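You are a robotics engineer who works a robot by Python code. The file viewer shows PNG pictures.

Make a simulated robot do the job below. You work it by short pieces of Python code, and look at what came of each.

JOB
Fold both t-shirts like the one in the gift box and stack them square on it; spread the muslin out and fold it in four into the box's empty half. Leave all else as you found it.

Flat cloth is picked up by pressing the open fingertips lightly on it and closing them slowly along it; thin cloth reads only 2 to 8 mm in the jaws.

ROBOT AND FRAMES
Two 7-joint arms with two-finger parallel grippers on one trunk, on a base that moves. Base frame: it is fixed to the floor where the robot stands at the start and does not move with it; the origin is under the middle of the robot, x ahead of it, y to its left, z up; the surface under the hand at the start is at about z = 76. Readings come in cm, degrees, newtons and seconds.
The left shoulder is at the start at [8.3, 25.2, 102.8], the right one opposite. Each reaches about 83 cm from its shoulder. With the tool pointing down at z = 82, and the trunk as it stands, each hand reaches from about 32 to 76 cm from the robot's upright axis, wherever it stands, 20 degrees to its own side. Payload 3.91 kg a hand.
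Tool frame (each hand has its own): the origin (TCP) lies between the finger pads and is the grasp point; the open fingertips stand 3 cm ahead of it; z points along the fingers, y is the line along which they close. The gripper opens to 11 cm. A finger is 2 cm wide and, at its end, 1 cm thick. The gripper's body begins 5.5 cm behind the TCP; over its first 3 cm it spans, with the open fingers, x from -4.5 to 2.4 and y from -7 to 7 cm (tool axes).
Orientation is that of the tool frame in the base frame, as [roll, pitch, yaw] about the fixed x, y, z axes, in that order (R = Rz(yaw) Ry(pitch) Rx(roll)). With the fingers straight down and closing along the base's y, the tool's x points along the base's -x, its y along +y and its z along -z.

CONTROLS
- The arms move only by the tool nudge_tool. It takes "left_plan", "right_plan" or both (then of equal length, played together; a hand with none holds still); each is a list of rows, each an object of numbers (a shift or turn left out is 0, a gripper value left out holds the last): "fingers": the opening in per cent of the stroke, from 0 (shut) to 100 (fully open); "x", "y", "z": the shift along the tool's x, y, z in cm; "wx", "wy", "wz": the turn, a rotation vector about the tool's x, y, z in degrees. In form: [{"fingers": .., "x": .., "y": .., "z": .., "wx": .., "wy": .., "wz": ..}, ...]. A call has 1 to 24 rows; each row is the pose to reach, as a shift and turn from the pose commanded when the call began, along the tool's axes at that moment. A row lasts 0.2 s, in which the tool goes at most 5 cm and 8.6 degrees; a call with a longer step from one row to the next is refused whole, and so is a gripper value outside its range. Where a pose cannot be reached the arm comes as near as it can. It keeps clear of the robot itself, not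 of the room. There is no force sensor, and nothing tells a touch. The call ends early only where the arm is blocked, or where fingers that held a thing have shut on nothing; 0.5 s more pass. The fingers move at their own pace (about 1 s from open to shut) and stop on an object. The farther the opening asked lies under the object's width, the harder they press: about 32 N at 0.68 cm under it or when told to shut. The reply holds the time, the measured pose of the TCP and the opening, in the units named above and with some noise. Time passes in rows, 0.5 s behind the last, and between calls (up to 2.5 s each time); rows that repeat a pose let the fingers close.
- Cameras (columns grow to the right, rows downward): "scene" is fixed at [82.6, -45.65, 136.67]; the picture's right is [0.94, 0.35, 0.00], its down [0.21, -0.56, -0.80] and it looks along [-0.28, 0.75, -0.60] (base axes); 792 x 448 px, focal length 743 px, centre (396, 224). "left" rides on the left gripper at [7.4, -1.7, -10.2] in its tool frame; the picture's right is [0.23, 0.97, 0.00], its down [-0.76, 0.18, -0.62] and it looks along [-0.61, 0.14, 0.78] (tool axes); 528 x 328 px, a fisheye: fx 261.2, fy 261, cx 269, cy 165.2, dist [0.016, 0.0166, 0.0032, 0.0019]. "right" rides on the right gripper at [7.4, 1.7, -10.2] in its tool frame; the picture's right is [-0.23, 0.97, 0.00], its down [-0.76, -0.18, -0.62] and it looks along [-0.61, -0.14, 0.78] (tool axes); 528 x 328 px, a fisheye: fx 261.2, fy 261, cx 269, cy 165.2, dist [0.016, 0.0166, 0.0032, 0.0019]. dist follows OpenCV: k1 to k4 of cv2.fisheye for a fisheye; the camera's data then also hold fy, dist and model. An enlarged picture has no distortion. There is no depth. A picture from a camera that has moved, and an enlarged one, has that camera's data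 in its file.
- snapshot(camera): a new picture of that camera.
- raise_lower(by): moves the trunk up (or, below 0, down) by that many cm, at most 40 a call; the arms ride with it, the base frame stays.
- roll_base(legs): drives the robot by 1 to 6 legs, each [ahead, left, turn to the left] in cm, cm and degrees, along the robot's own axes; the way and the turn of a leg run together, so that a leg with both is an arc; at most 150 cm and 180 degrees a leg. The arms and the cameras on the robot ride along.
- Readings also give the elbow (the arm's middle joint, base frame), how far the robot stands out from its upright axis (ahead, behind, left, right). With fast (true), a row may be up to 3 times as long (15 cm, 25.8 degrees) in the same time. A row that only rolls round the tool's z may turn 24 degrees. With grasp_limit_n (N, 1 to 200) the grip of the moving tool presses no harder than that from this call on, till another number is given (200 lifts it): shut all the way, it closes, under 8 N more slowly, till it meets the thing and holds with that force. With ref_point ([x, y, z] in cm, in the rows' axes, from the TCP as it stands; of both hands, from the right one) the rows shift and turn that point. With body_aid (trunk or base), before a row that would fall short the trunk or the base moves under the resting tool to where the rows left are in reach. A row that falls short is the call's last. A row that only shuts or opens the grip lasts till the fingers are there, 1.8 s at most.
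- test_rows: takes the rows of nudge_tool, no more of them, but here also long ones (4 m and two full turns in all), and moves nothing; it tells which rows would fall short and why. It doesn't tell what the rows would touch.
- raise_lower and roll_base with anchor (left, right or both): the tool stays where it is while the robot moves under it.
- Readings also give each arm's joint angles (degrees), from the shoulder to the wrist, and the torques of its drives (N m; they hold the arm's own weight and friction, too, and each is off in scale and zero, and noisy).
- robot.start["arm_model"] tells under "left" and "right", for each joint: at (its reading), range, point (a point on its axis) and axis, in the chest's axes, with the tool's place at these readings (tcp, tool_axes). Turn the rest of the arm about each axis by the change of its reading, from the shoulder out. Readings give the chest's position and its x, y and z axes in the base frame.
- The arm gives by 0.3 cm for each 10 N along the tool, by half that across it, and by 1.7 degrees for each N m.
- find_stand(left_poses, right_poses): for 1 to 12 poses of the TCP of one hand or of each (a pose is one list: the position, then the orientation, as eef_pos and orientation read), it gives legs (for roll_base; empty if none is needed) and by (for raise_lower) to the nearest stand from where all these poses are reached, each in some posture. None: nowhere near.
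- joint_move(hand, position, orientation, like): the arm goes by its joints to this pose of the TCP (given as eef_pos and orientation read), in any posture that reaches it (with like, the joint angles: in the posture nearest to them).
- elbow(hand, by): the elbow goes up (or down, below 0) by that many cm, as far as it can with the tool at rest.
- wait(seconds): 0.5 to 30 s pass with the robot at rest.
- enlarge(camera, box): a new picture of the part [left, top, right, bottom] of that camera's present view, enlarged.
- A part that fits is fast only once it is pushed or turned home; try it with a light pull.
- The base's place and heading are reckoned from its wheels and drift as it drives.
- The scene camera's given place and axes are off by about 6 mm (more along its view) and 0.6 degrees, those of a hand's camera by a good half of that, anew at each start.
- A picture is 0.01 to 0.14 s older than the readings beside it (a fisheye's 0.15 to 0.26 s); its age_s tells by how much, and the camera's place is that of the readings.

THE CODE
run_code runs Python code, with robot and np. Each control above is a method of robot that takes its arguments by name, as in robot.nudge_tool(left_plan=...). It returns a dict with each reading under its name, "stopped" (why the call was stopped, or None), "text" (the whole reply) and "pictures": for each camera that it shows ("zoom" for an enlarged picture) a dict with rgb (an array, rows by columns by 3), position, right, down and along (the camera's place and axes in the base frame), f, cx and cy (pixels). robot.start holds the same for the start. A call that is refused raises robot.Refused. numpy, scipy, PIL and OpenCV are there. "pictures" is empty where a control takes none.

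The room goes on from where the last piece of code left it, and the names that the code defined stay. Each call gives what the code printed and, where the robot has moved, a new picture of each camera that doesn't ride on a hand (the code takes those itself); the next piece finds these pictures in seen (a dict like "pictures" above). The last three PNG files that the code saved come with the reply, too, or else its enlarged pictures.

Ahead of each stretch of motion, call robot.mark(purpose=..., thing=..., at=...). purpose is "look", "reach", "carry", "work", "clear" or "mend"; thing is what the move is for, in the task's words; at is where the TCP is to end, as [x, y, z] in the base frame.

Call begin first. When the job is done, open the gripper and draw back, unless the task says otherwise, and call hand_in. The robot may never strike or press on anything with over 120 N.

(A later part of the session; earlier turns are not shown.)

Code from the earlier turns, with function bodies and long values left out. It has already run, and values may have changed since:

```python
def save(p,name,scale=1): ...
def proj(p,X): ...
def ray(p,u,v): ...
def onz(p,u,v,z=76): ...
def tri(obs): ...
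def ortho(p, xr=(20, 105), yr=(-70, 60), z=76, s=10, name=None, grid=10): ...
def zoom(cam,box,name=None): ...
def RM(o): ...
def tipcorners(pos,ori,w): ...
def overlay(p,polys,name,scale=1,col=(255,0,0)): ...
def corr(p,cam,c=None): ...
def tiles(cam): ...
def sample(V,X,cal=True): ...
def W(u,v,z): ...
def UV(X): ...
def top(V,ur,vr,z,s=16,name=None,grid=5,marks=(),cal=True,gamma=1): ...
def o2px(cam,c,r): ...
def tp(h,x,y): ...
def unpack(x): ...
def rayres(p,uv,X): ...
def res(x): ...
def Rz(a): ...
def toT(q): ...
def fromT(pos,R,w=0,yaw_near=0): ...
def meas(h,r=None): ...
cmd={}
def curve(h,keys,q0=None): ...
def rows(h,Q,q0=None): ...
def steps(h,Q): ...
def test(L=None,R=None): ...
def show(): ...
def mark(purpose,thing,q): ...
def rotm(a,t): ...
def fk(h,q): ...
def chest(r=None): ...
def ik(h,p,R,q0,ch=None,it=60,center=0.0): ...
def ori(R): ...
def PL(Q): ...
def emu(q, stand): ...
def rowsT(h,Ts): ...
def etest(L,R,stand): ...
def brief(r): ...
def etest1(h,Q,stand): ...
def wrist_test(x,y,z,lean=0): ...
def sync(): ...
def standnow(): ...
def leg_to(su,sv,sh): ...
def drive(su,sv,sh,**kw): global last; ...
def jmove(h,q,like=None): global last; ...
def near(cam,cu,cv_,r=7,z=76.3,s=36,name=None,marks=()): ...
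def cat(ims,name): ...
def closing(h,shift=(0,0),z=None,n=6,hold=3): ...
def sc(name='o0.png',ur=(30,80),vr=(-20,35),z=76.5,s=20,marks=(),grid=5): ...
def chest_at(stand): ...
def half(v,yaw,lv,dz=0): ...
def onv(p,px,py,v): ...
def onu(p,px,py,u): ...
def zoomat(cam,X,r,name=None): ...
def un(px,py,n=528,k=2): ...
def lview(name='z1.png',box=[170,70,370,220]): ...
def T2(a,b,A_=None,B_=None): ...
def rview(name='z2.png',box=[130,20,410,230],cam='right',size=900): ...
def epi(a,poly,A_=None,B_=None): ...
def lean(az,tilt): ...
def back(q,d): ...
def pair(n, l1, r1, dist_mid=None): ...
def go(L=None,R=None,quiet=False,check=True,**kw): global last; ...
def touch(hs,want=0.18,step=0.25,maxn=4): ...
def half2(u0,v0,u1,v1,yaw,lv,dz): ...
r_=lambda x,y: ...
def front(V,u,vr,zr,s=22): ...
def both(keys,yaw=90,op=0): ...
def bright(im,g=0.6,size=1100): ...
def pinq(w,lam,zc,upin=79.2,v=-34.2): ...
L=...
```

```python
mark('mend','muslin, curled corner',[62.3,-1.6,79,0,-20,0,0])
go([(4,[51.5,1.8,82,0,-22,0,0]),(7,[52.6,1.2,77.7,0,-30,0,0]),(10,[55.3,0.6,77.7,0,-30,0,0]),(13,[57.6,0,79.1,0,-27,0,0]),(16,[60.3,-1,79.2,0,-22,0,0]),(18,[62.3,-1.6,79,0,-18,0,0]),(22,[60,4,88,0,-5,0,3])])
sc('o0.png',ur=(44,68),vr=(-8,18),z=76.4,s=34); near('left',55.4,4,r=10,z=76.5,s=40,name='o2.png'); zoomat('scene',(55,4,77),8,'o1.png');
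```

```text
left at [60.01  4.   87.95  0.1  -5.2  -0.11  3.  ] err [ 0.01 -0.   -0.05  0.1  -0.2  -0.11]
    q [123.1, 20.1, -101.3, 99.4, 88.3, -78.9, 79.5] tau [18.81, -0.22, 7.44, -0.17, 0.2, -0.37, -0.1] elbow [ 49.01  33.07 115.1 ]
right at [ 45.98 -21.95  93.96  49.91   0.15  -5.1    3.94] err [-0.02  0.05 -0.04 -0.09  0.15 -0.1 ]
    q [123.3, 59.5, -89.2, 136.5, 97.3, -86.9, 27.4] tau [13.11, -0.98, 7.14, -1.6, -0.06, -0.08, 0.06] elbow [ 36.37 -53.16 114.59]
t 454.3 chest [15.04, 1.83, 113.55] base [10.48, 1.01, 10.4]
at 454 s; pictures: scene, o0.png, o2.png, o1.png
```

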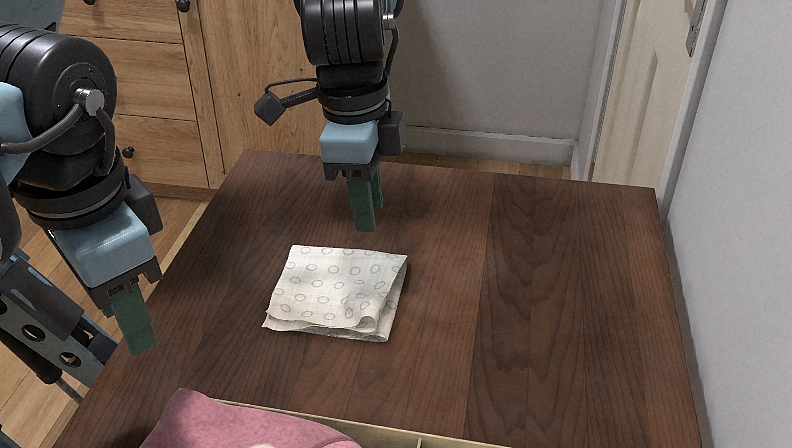

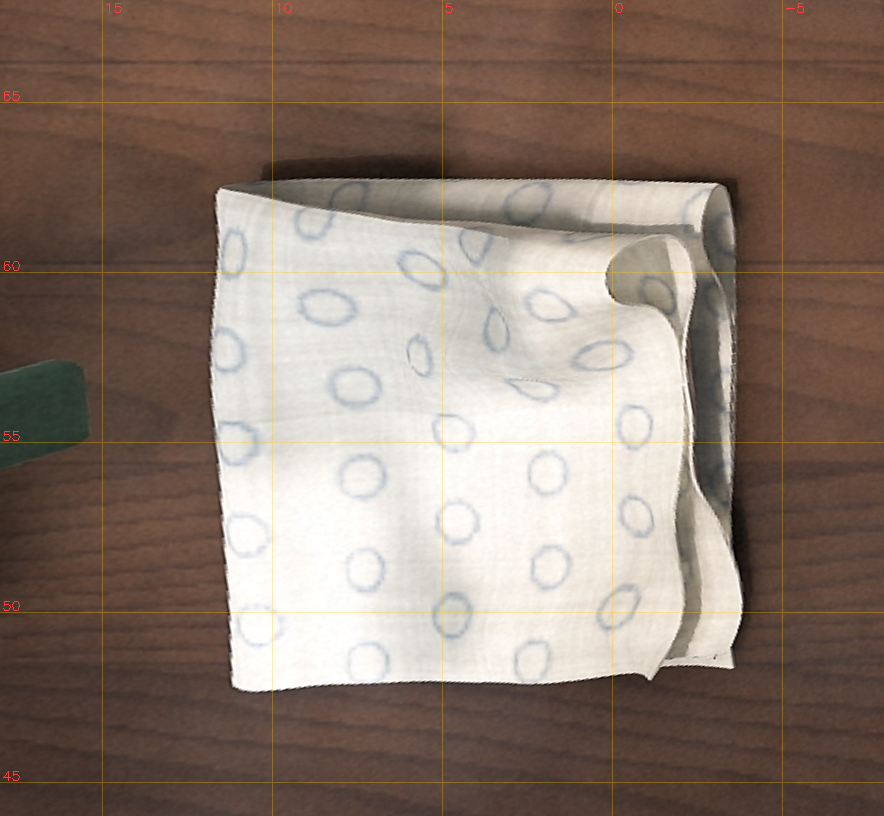

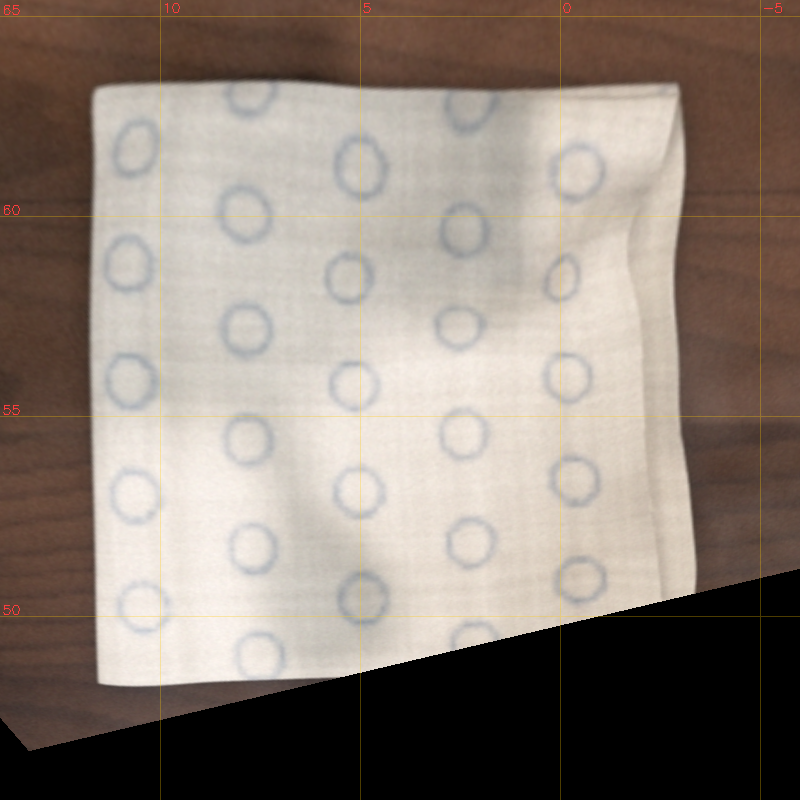

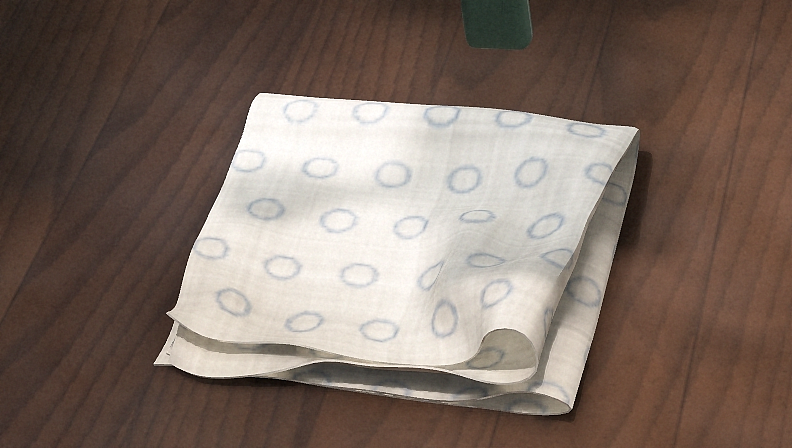

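```python
qP=[55.0,4.1,76.1,90,0,0,5.8]
mark('reach','folded muslin',qP)
go([(8,[60,20,91,-35,0,12,3]),(16,[60,27,91,-85,0,30,3])],[(5,[47.5,-17,93,58,0,-5,4.5]),(12,[53.5,0.5,86,84,0,-2,5.6]),(16,[55,4.1,80,90,0,0,5.8])])
near('right',55.5,4,r=9,z=76.2,s=44,name='o0.png');
```

```text
Traceback (most recent call last):
  File "code172", line 3, in <module>
    go([(8,[60,20,91,-35,0,12,3]),(16,[60,27,91,-85,0,30,3])],[(5,[47.5,-17,93,58,0,-5,4.5]),(12,[53.5,0.5,86,84,0,-2,5.6]),(16,[55,4.1,80,90,0,0,5.8])])
    ~~^^^^^^^^^^^^^^^^^^^^^^^^^^^^^^^^^^^^^^^^^^^^^^^^^^^^^^^^^^^^^^^^^^^^^^^^^^^^^^^^^^^^^^^^^^^^^^^^^^^^^^^^^^^^^^^^^^^^^^^^^^^^^^^^^^^^^^^^^^^^^^^^^^^
  File "code65", line 11, in go
    assert s[0]<=15 and s[1]<=25 and kw.get('fast'),(h,s)
           ^^^^^^^^^^^^^^^^^^^^^^^^^^^^^^^^^^^^^^^^
AssertionError: ('left', (np.float64(2.87923217422663), np.float64(8.818381642552065)))
at 454 s; pictures: none, as the robot has not moved
```

```python
go([(8,[60,20,91,-36,0,11,3]),(17,[60,27,91,-80,0,27,3])],[(6,[47.5,-17,93,58,0,-5,4.5]),(13,[53.5,0.5,86,84,0,-2,5.6]),(17,[55,4.1,80,90,0,0,5.8])])
near('right',55.5,4,r=9,z=76.2,s=44,name='o0.png');
```

```text
left at [ 60.02  26.99  90.98 -80.03  -0.19  26.8    3.  ] err [ 0.02 -0.01 -0.02 -0.03 -0.19 -0.2 ]
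    q [113.9, 64.7, -88.2, 102.1, 110.0, -72.8, -46.4] tau [14.44, 0.84, 7.13, 0.89, 0.5, -0.04, -0.09] elbow [ 33.75  53.12 111.49]
right at [55.04  4.14 79.92 90.1   0.2   0.    5.83] err [ 0.04  0.04 -0.08  0.1   0.2   0.  ]
    q [110.1, 4.6, -99.2, 89.2, 82.5, -80.2, -4.2] tau [18.47, -0.2, 8.51, 0.39, -0.13, -0.06, 0.08] elbow [ 50.02 -25.76 107.59]
t 458.0 chest [15.07, 1.86, 113.44] base [10.48, 1.01, 10.4]
at 458 s; pictures: scene, o0.png
```

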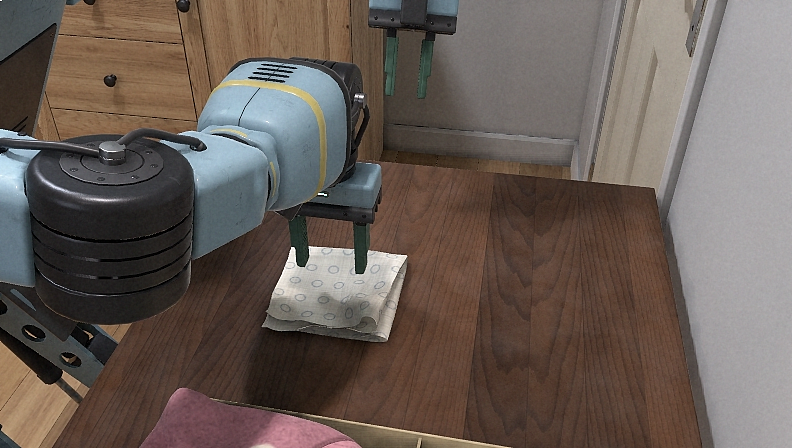

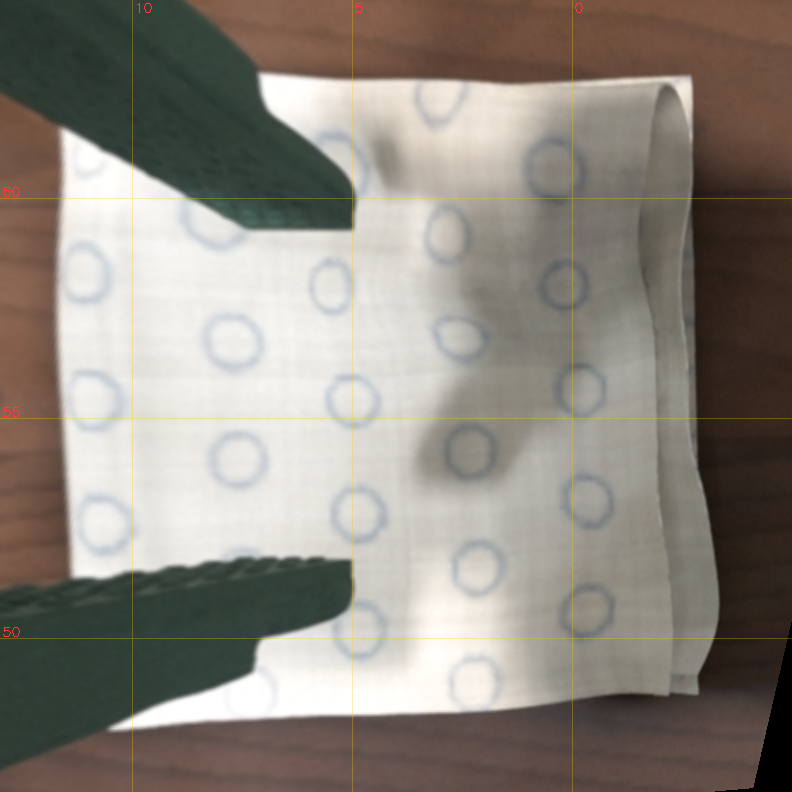

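```python
go(R=[(4,[55,4.1,76.05,90,0,0,5.8])],quiet=True)
touch(['right'],step=0.2)
go(R=closing('right',n=9))
zoomat('scene',(55,4,77),8,'o0.png'); rview('o1.png'); z=zoomat('left',(55,6,78),9); bright(z['rgb'][::-1,::-1],1.1,900).save('o2.png')
```

```text
{'right': (np.float64(75.84), np.float64(0.19))}
left at [ 59.98  26.98  90.97 -80.05  -0.09  26.82   3.  ] err [-0.02 -0.02 -0.03 -0.05 -0.09 -0.18]
    q [114.0, 64.7, -88.2, 102.2, 110.0, -72.9, -46.2] tau [14.32, 0.76, 7.65, 0.11, 0.52, 0.03, -0.16] elbow [ 33.74  53.1  111.41]
right at [55.    4.19 75.82 90.2  -0.2  -0.    1.08] err [-0.    0.09  0.17  0.2  -0.2  -0.  ]
    q [107.0, 3.7, -102.4, 86.7, 79.5, -76.5, -4.7] tau [16.08, -0.1, 7.03, -0.48, -0.26, -0.21, 0.04] elbow [ 49.68 -25.29 105.49]
t 465.1 chest [15.04, 1.85, 113.36] base [10.48, 1.01, 10.4]
at 465 s; pictures: scene, o0.png, o1.png, o2.png
```

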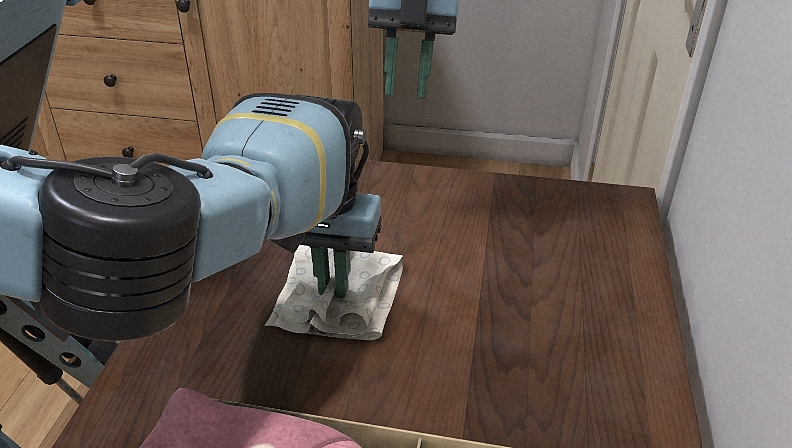

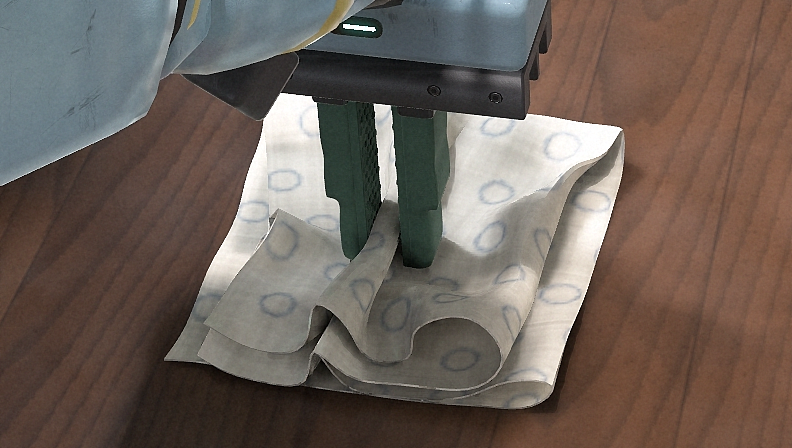

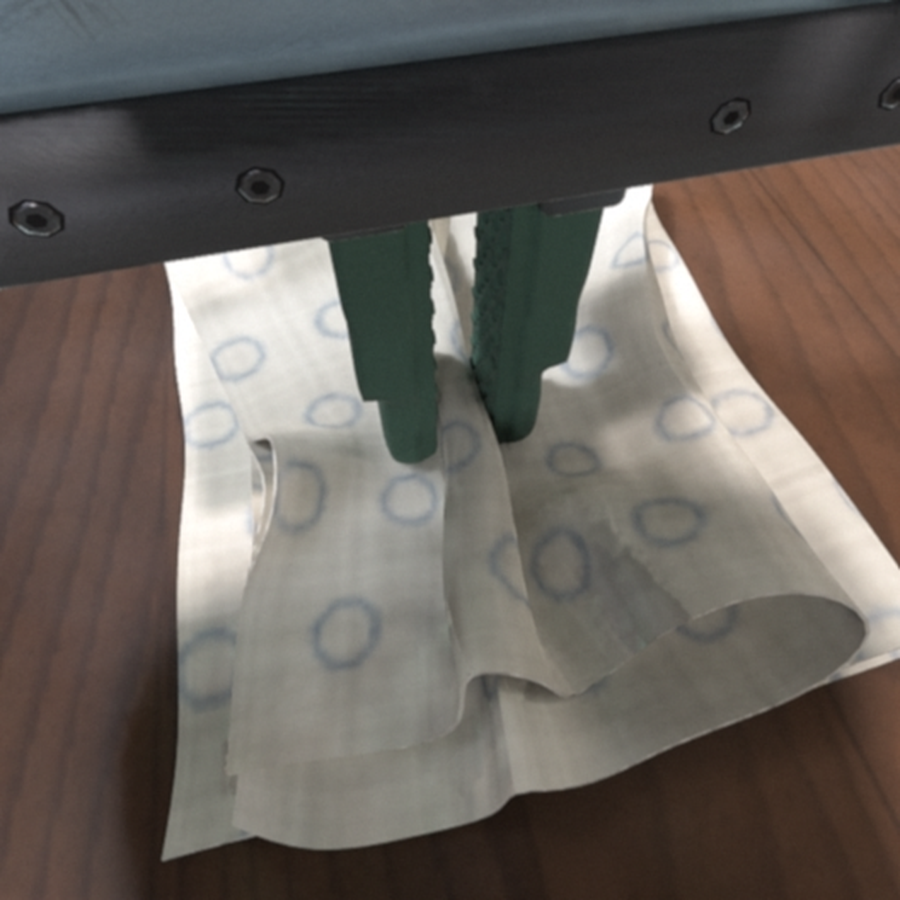

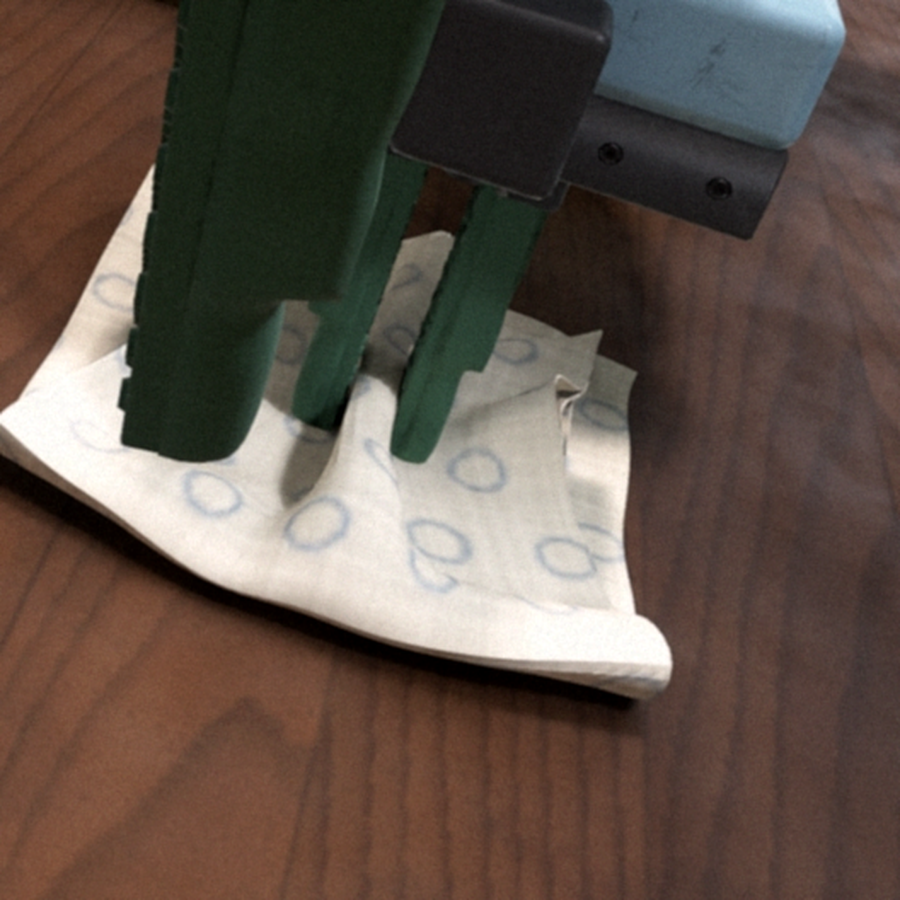

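```python
a=near('right',55.5,4,r=9,z=75.9,s=40); b=near('scene',55.5,4,r=9,z=76.2,s=40); cat([a,b],'o0.png')
zoomat('scene',(55,-2,77),4.5,'o1.png');
```

```text
at 465 s; pictures: o0.png, o1.png
```

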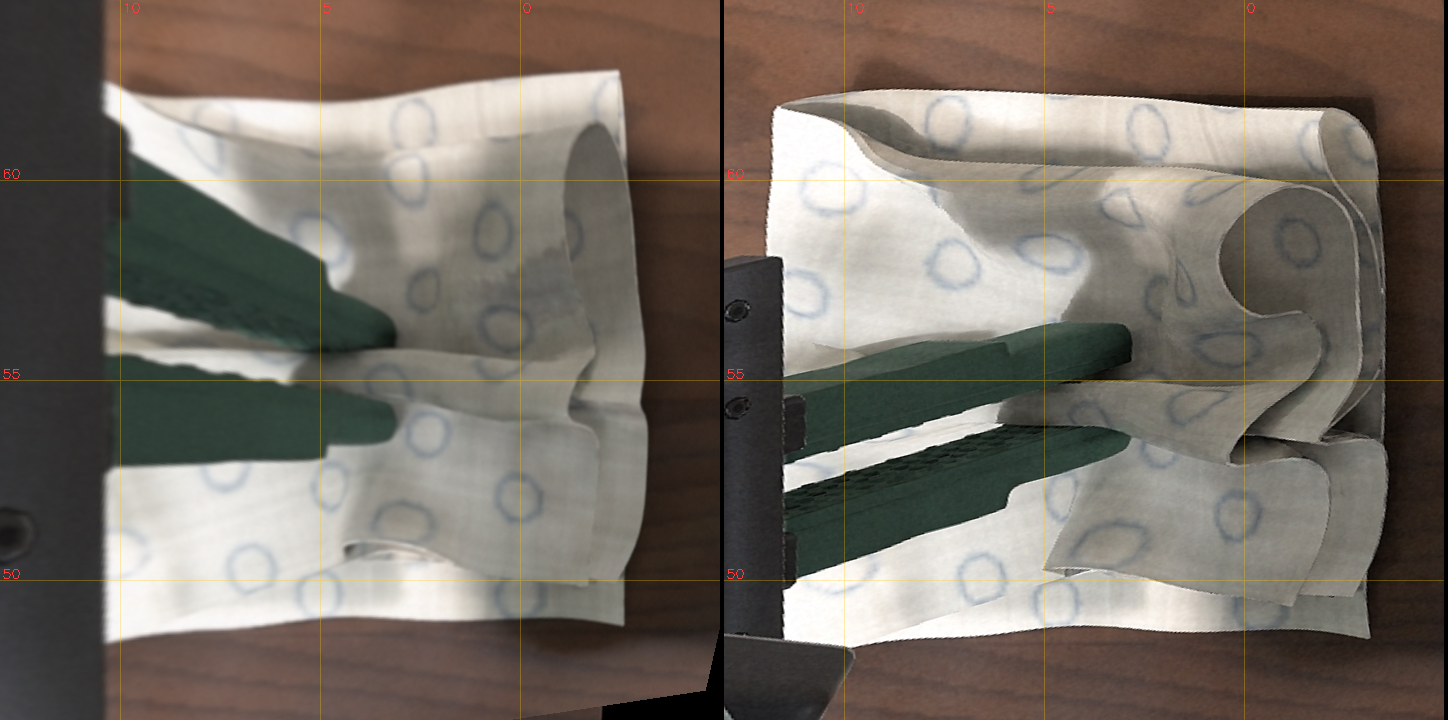

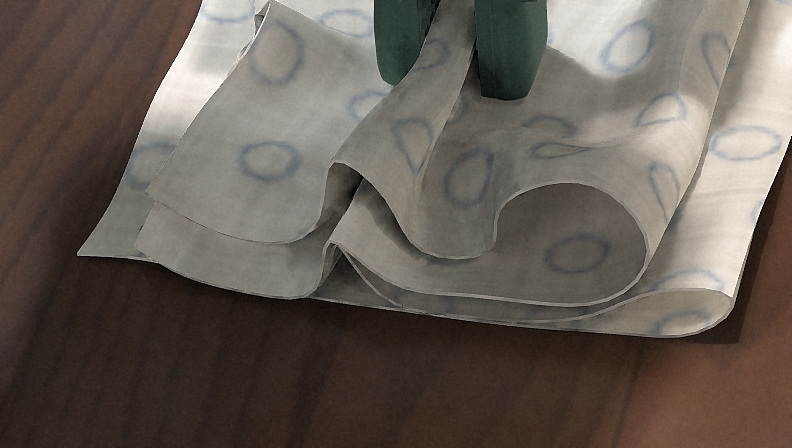

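```python
mark('mend','folded muslin',[55,4.1,75.7,90,0,0,6])
q=cmd['right'].copy(); Q=[]
for w in np.linspace(1.6,6.0,9): a=q.copy(); a[6]=w; Q.append(a)
go(R=np.array(Q),quiet=True)
go(R=[(3,[55,3.5,80,88,0,0,6]),(10,[55.3,0,83,45,0,0,5.8]),(17,[55.4,-0.7,81,0,0,0,5.8])])
near('right',55.5,4,r=9,z=76.2,s=44,name='o0.png'); zoomat('scene',(55,4,77),8,'o1.png');
```

```text
left at [ 60.    26.96  90.97 -80.05  -0.09  26.82   3.  ] err [ 0.   -0.04 -0.03 -0.05 -0.09 -0.18]
    q [113.9, 64.7, -88.2, 102.2, 110.0, -72.8, -46.3] tau [14.53, 0.98, 7.75, 0.77, 0.55, -0.08, -0.09] elbow [ 33.75  53.13 111.5 ]
right at [55.42 -0.67 81.01 -0.   -0.1   0.2   6.02] err [ 0.02  0.03  0.01 -0.   -0.1   0.2 ]
    q [109.2, 13.0, -96.1, 96.6, 80.5, -83.3, 84.8] tau [18.15, 0.17, 8.27, 0.61, -0.07, -0.14, 0.04] elbow [ 49.64 -30.57 107.22]
t 472.8 chest [15.07, 1.84, 113.44] base [10.48, 1.01, 10.4]
at 473 s; pictures: scene, o0.png, o1.png
```

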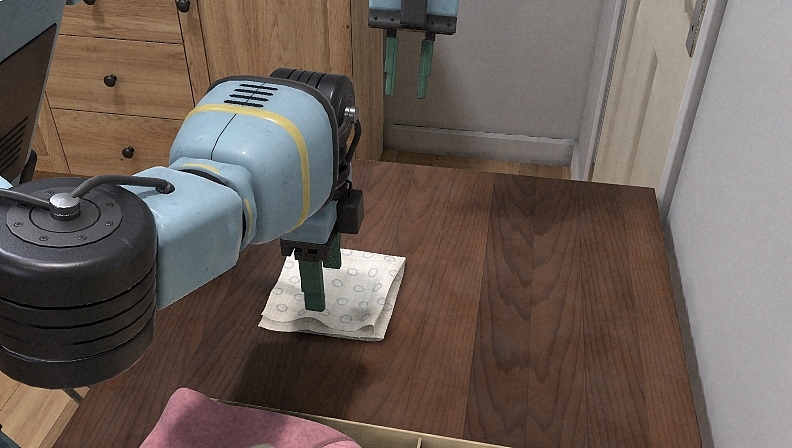

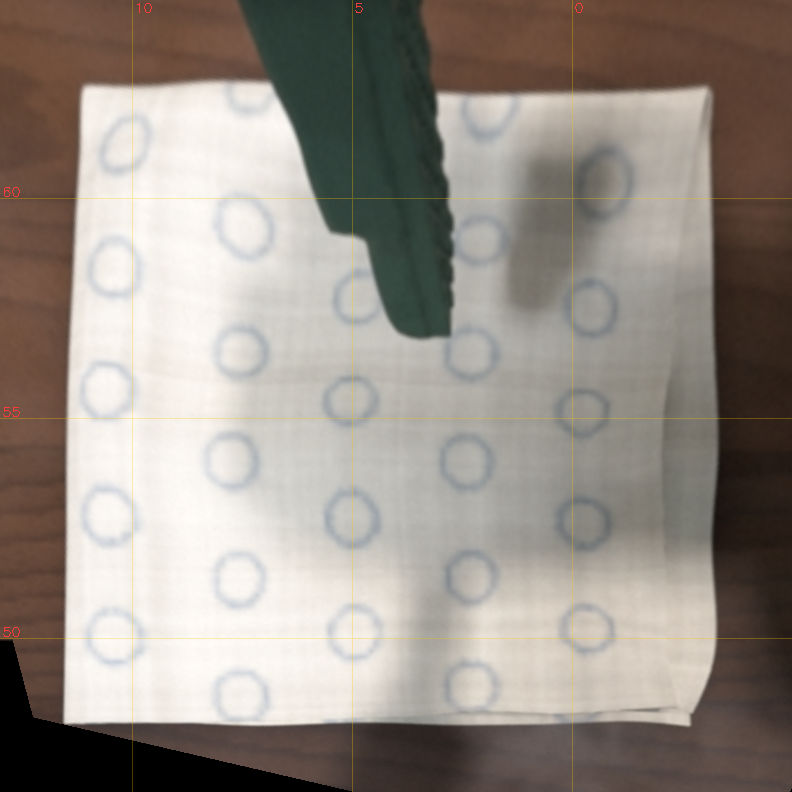

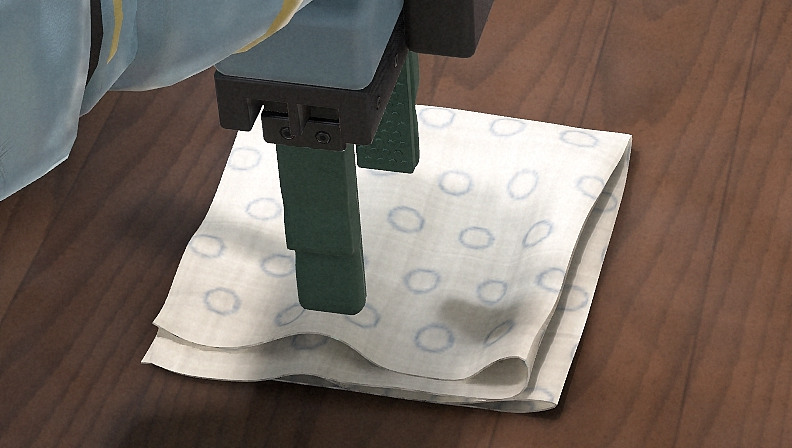

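```python
show()
r=robot.snapshot(camera="right"); l=robot.snapshot(camera="left"); s=robot.snapshot(camera="scene")
from PIL import Image
Image.fromarray(r['pictures']['right']['rgb']).resize((1056,656)).save('r.png')
Image.fromarray(l['pictures']['left']['rgb']).resize((1056,656)).save('l.png')
Image.fromarray(s['pictures']['scene']['rgb']).resize((1584,896)).save('s.png')
```

```text
left at [ 60.    26.96  90.97 -80.05  -0.09  26.82   3.  ] err [ 0.   -0.04 -0.03 -0.05 -0.09 -0.18]
    q [113.9, 64.7, -88.2, 102.2, 110.0, -72.8, -46.3] tau [14.53, 0.98, 7.75, 0.77, 0.55, -0.08, -0.09] elbow [ 33.75  53.13 111.5 ]
right at [55.42 -0.67 81.01 -0.   -0.1   0.2   6.02] err [ 0.02  0.03  0.01 -0.   -0.1   0.2 ]
    q [109.2, 13.0, -96.1, 96.6, 80.5, -83.3, 84.8] tau [18.15, 0.17, 8.27, 0.61, -0.07, -0.14, 0.04] elbow [ 49.64 -30.57 107.22]
t 472.8 chest [15.07, 1.84, 113.44] base [10.48, 1.01, 10.4]
at 473 s; pictures: r.png, l.png, s.png
```

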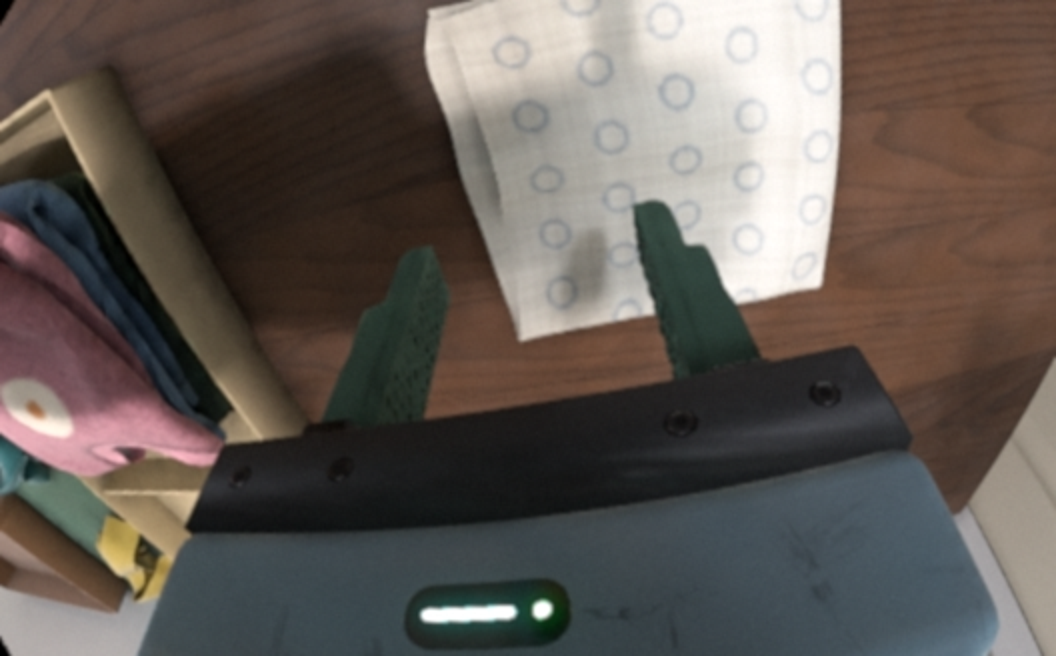

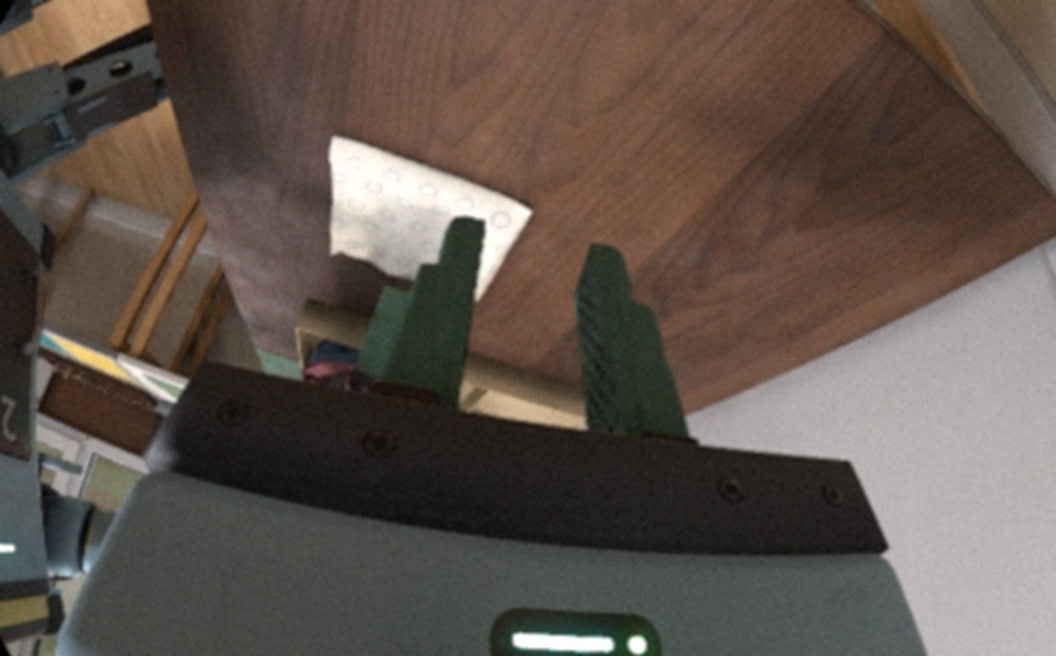

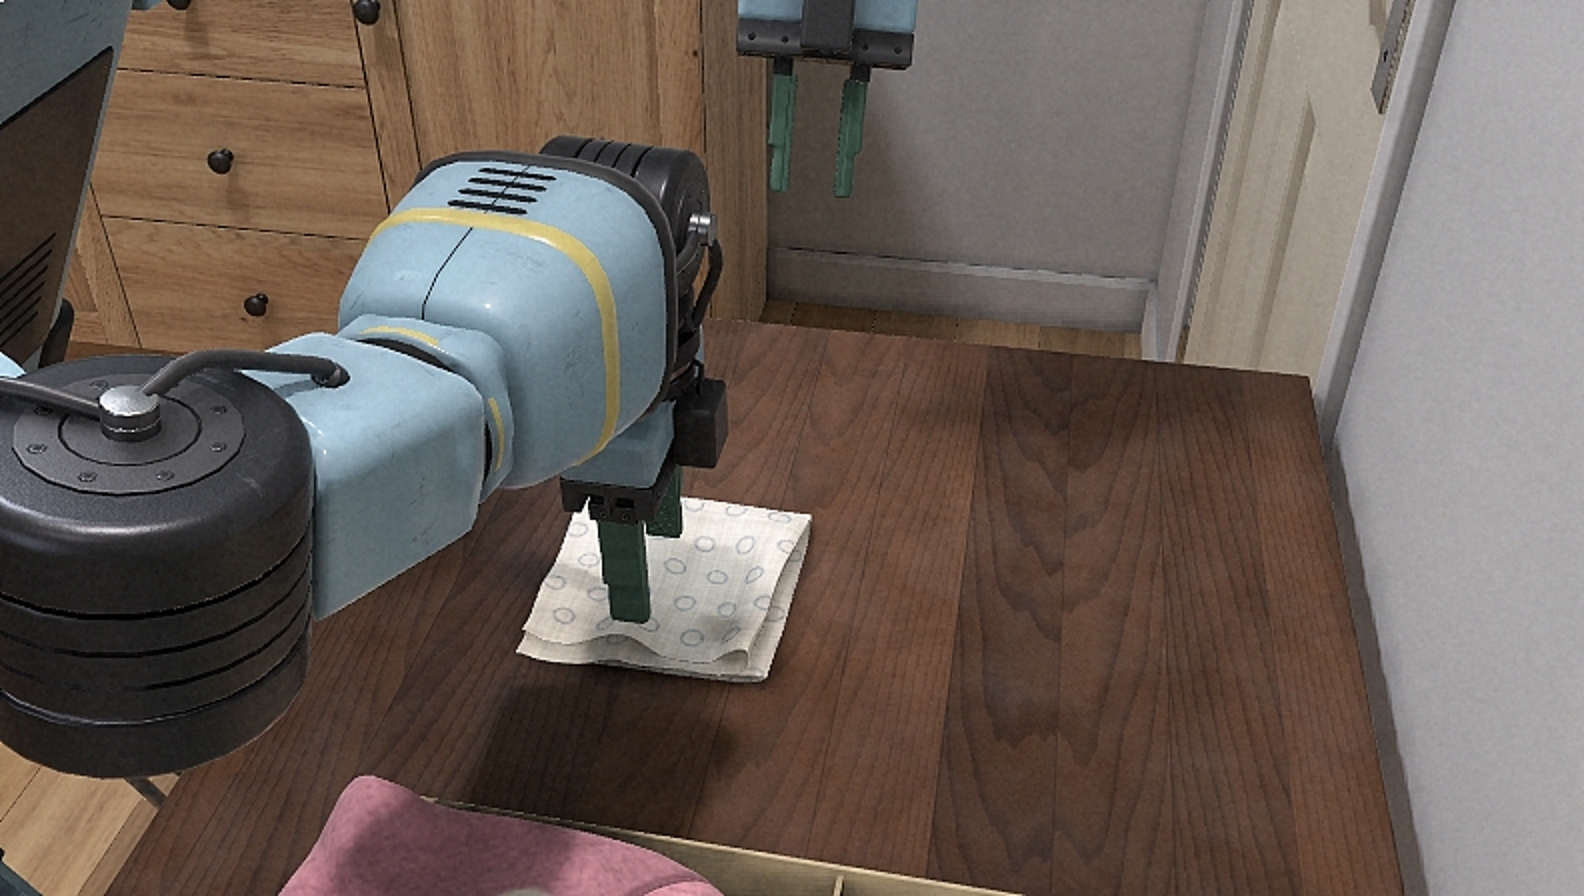

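```python
a=near('right',55.4,0,r=9,z=75.9,s=40,name='o0.png',marks=[(55.4,-3.7),(55.4,2.3)])
z=zoomat('scene',(55.4,-2,76.5),9,'o1.png')
```

```text
at 473 s; pictures: o0.png, o1.png
```

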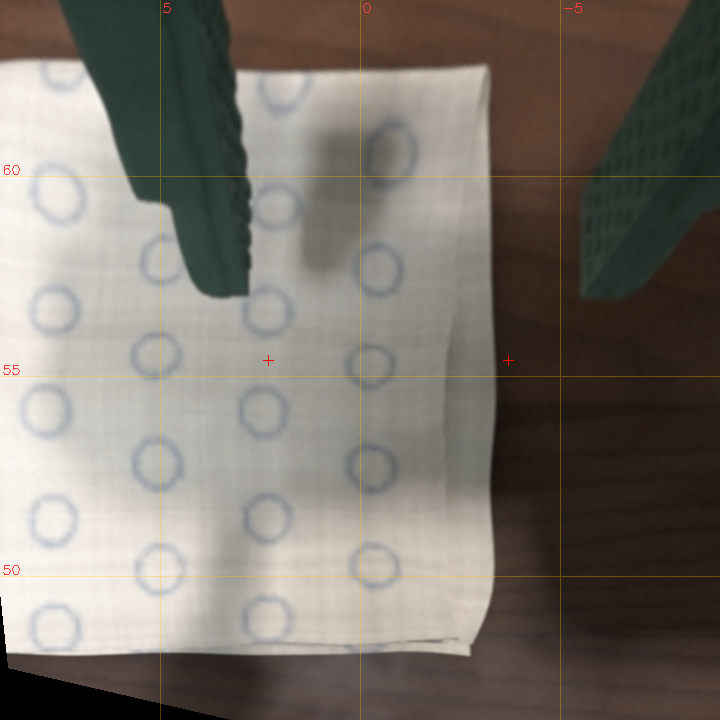

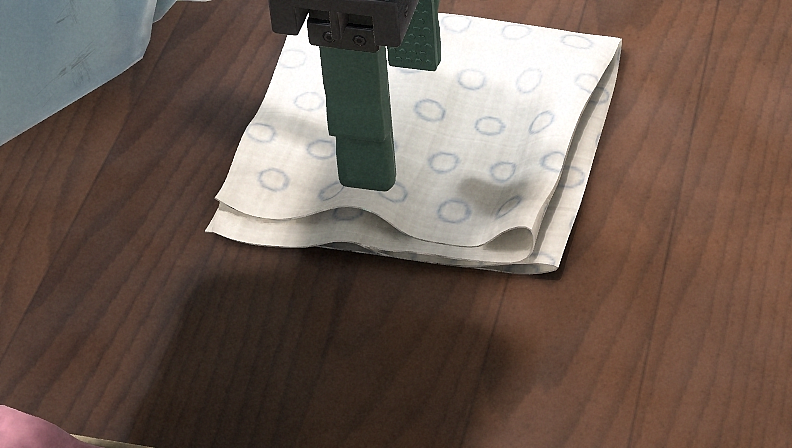

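```python
mark('reach','muslin',[55.3,-0.9,75.6,0,0,-0.7,5.8])
go(R=[(4,[55.3,-0.9,76.6,0,0,-0.7,5.8]),(7,[55.3,-0.9,75.65,0,0,-0.7,5.8])],quiet=True)
touch(['right'],step=0.15,maxn=3); show()
a=near('right',55.4,0,r=7,z=75.9,s=50,name='o0.png')
z=zoomat('scene',(55.4,-2,76.5),7,'o1.png')
```

```text
{'right': (np.float64(75.74), np.float64(0.09))}
left at [ 59.98  26.97  90.97 -80.05  -0.09  26.82   3.  ] err [-0.02 -0.03 -0.03 -0.05 -0.09 -0.18]
    q [113.9, 64.7, -88.3, 102.1, 110.0, -72.8, -46.3] tau [14.55, -0.09, 7.98, 0.78, 0.5, 0.0, -0.11] elbow [ 33.75  53.13 111.5 ]
right at [55.29 -0.83 75.74 -0.    0.1  -0.9   6.02] err [-0.01  0.07  0.09 -0.    0.1  -0.2 ]
    q [104.5, 13.0, -99.4, 93.9, 76.2, -78.0, 83.4] tau [17.02, -0.7, 7.38, 0.28, -0.21, 0.04, 0.03] elbow [ 49.02 -30.66 104.4 ]
t 474.3 chest [15.05, 1.84, 113.45] base [10.48, 1.01, 10.4]
at 474 s; pictures: scene, o0.png, o1.png
```

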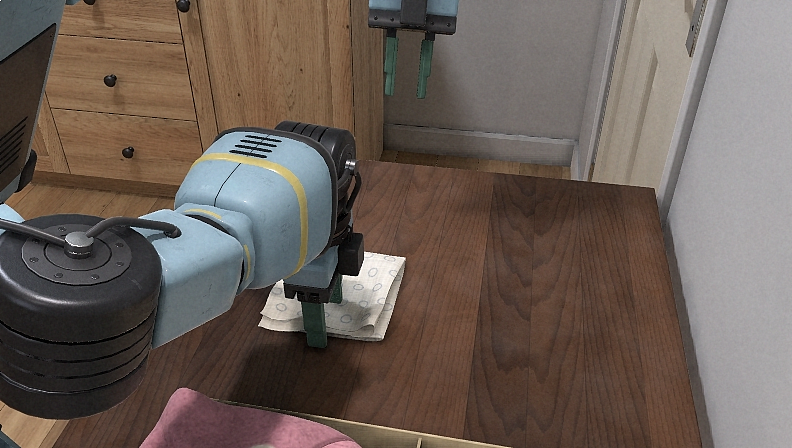

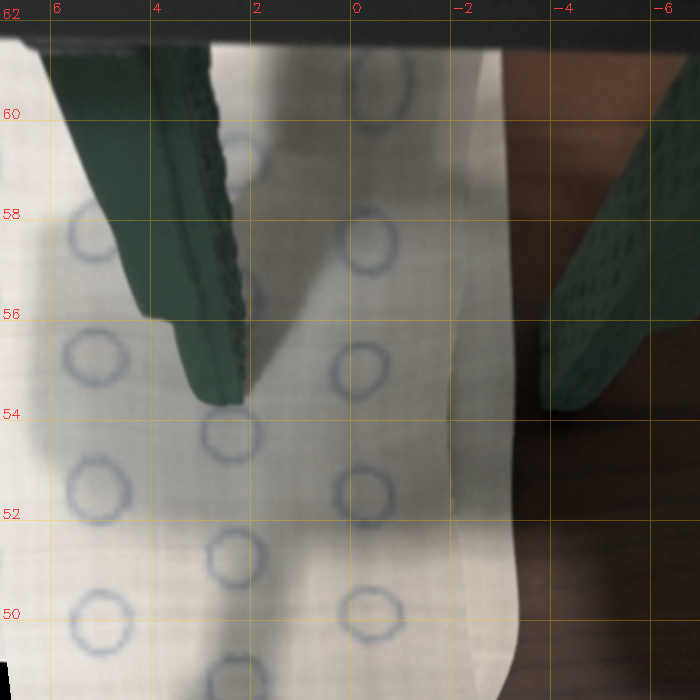

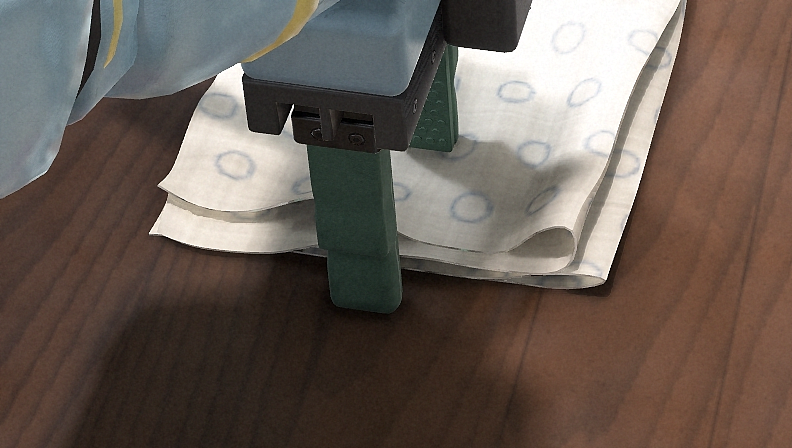

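```python
mark('work','muslin',[55.3,1.4,75.45,0,0,-0.7,0])
q=cmd['right'].copy(); q[2]=75.45
Q=[q.copy()]
for w in np.linspace(5.8,3.2,6)[1:]:
    p=q.copy(); p[6]=w; p[1]=q[1]+2.4*(1-w/5.8); Q.append(p)
go(R=np.array(Q))
a=near('right',55.4,0,r=7,z=75.9,s=50,name='o0.png')
z=zoomat('scene',(55.4,-1,76.5),7,'o1.png')
z=zoomat('right',(55.4,0,76.5),5,'o2.png')
```

```text
left at [ 59.97  26.95  90.97 -80.05  -0.09  26.82   3.  ] err [-0.03 -0.05 -0.03 -0.05 -0.09 -0.18]
    q [113.9, 64.7, -88.3, 102.1, 109.9, -72.8, -46.3] tau [14.53, 0.66, 7.97, 1.14, 0.47, 0.01, -0.09] elbow [ 33.75  53.13 111.5 ]
right at [55.37  0.16 75.76  0.1   0.   -0.8   3.  ] err [ 0.07 -0.01  0.31  0.1   0.   -0.1 ]
    q [104.3, 11.3, -99.1, 92.3, 76.2, -78.3, 83.4] tau [15.7, -1.13, 6.64, -0.06, -0.15, 0.31, 0.0] elbow [ 49.19 -29.66 104.31]
t 475.8 chest [15.03, 1.82, 113.45] base [10.48, 1.01, 10.4]
at 476 s; pictures: scene, o0.png, o1.png, o2.png
```

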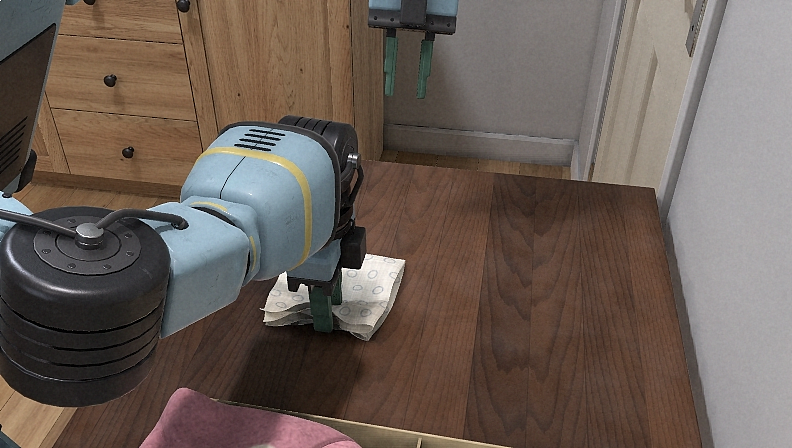

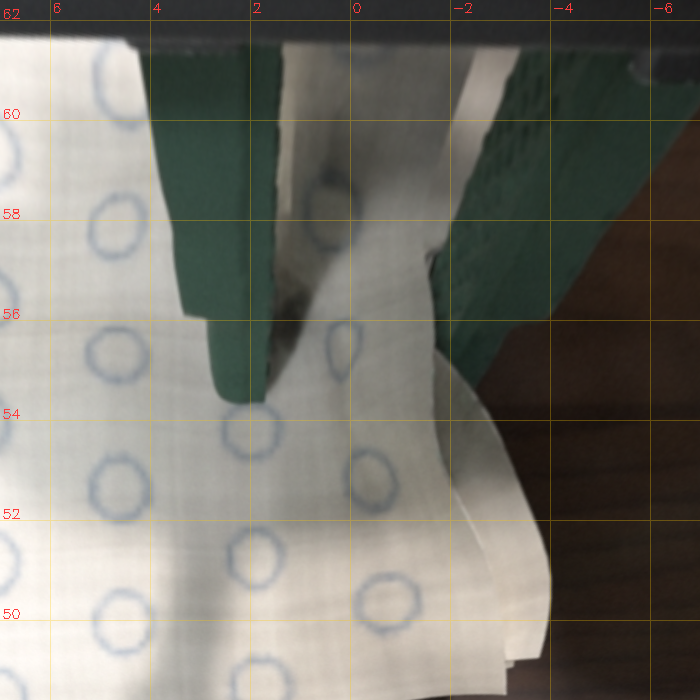

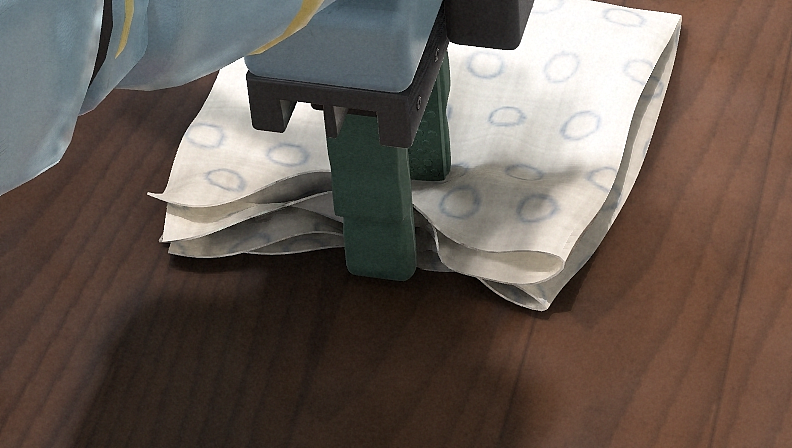

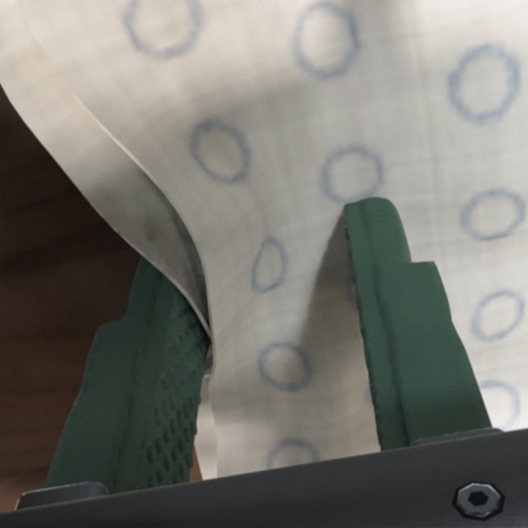

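```python
Q=[]
for w in [2.6,2.0,1.4,0,0,0]:
    p=q.copy(); p[6]=w; p[1]=q[1]+2.4*(1-w/5.8); Q.append(p)
go(R=np.array(Q))
z=zoomat('scene',(55.4,1,76.5),9,'o1.png')
z=zoomat('right',(55.4,1.4,76.5),6,'o2.png')
```

```text
left at [ 59.94  26.97  90.99 -80.05  -0.09  26.82   3.  ] err [-0.06 -0.03 -0.01 -0.05 -0.09 -0.18]
    q [113.9, 64.7, -88.3, 102.1, 109.9, -72.8, -46.3] tau [14.69, 0.97, 7.31, 0.8, 0.57, -0.05, -0.07] elbow [ 33.75  53.13 111.5 ]
right at [55.4   1.43 75.78  0.1   0.   -0.5   0.65] err [ 0.1  -0.07  0.33  0.1   0.    0.2 ]
    q [104.0, 9.0, -98.8, 90.2, 76.3, -78.9, 83.5] tau [14.66, -2.12, 5.76, 0.22, -0.08, 0.42, 0.05] elbow [ 49.23 -28.27 104.09]
t 477.6 chest [15.02, 1.81, 113.45] base [10.48, 1.01, 10.4]
at 478 s; pictures: scene, o1.png, o2.png
```

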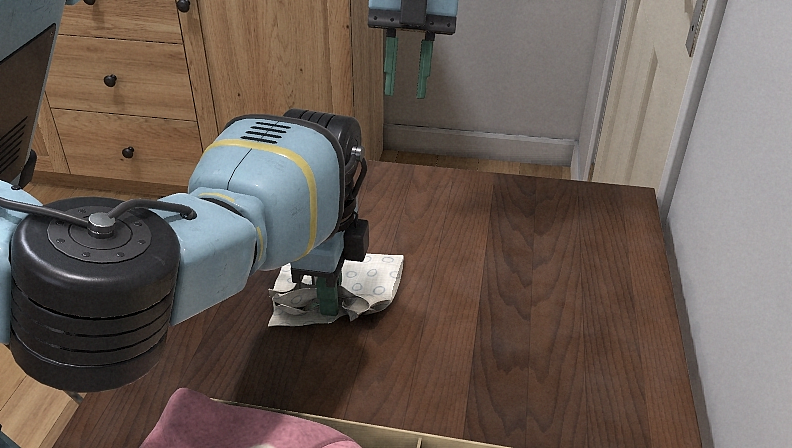

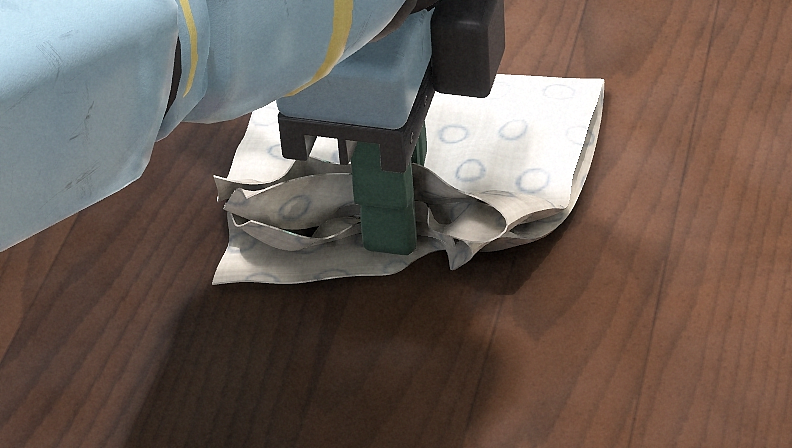

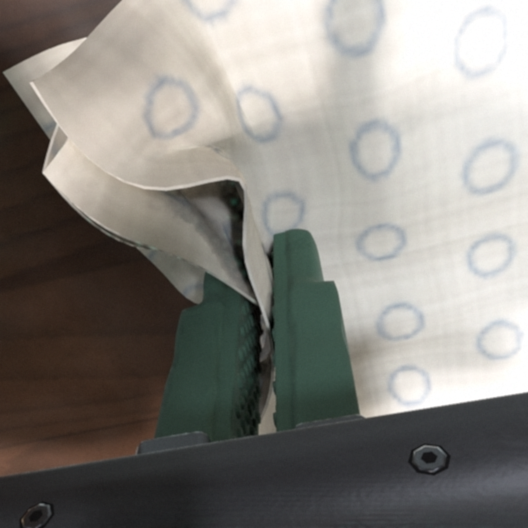

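```python
mark('carry','muslin',[55.3,1.5,79.5,0,0,0,0])
go(R=[(2,[55.3,1.5,76.6,0,0,-0.5,0]),(5,[55.3,1.8,79.3,0,0,0,0])])
z=zoomat('scene',(55.4,1,77.5),9,'o1.png')
z=zoomat('right',(55.4,1.4,78.5),7,'o2.png')
```

```text
left at [ 59.99  27.    90.98 -80.05  -0.09  26.82   3.  ] err [-0.01 -0.   -0.02 -0.05 -0.09 -0.18]
    q [113.8, 64.7, -88.3, 102.1, 109.9, -72.7, -46.3] tau [14.76, 0.12, 7.29, 0.96, 0.55, -0.04, -0.15] elbow [ 33.75  53.13 111.5 ]
right at [55.29  1.81 79.33  0.1   0.   -0.    0.32] err [-0.01  0.01  0.03  0.1   0.   -0.  ]
    q [107.6, 8.7, -97.3, 92.2, 79.5, -81.7, 84.9] tau [18.41, -0.89, 8.4, 0.24, -0.02, -0.18, 0.01] elbow [ 49.68 -28.15 106.31]
t 479.0 chest [15.05, 1.83, 113.5] base [10.48, 1.01, 10.4]
at 479 s; pictures: scene, o1.png, o2.png
```

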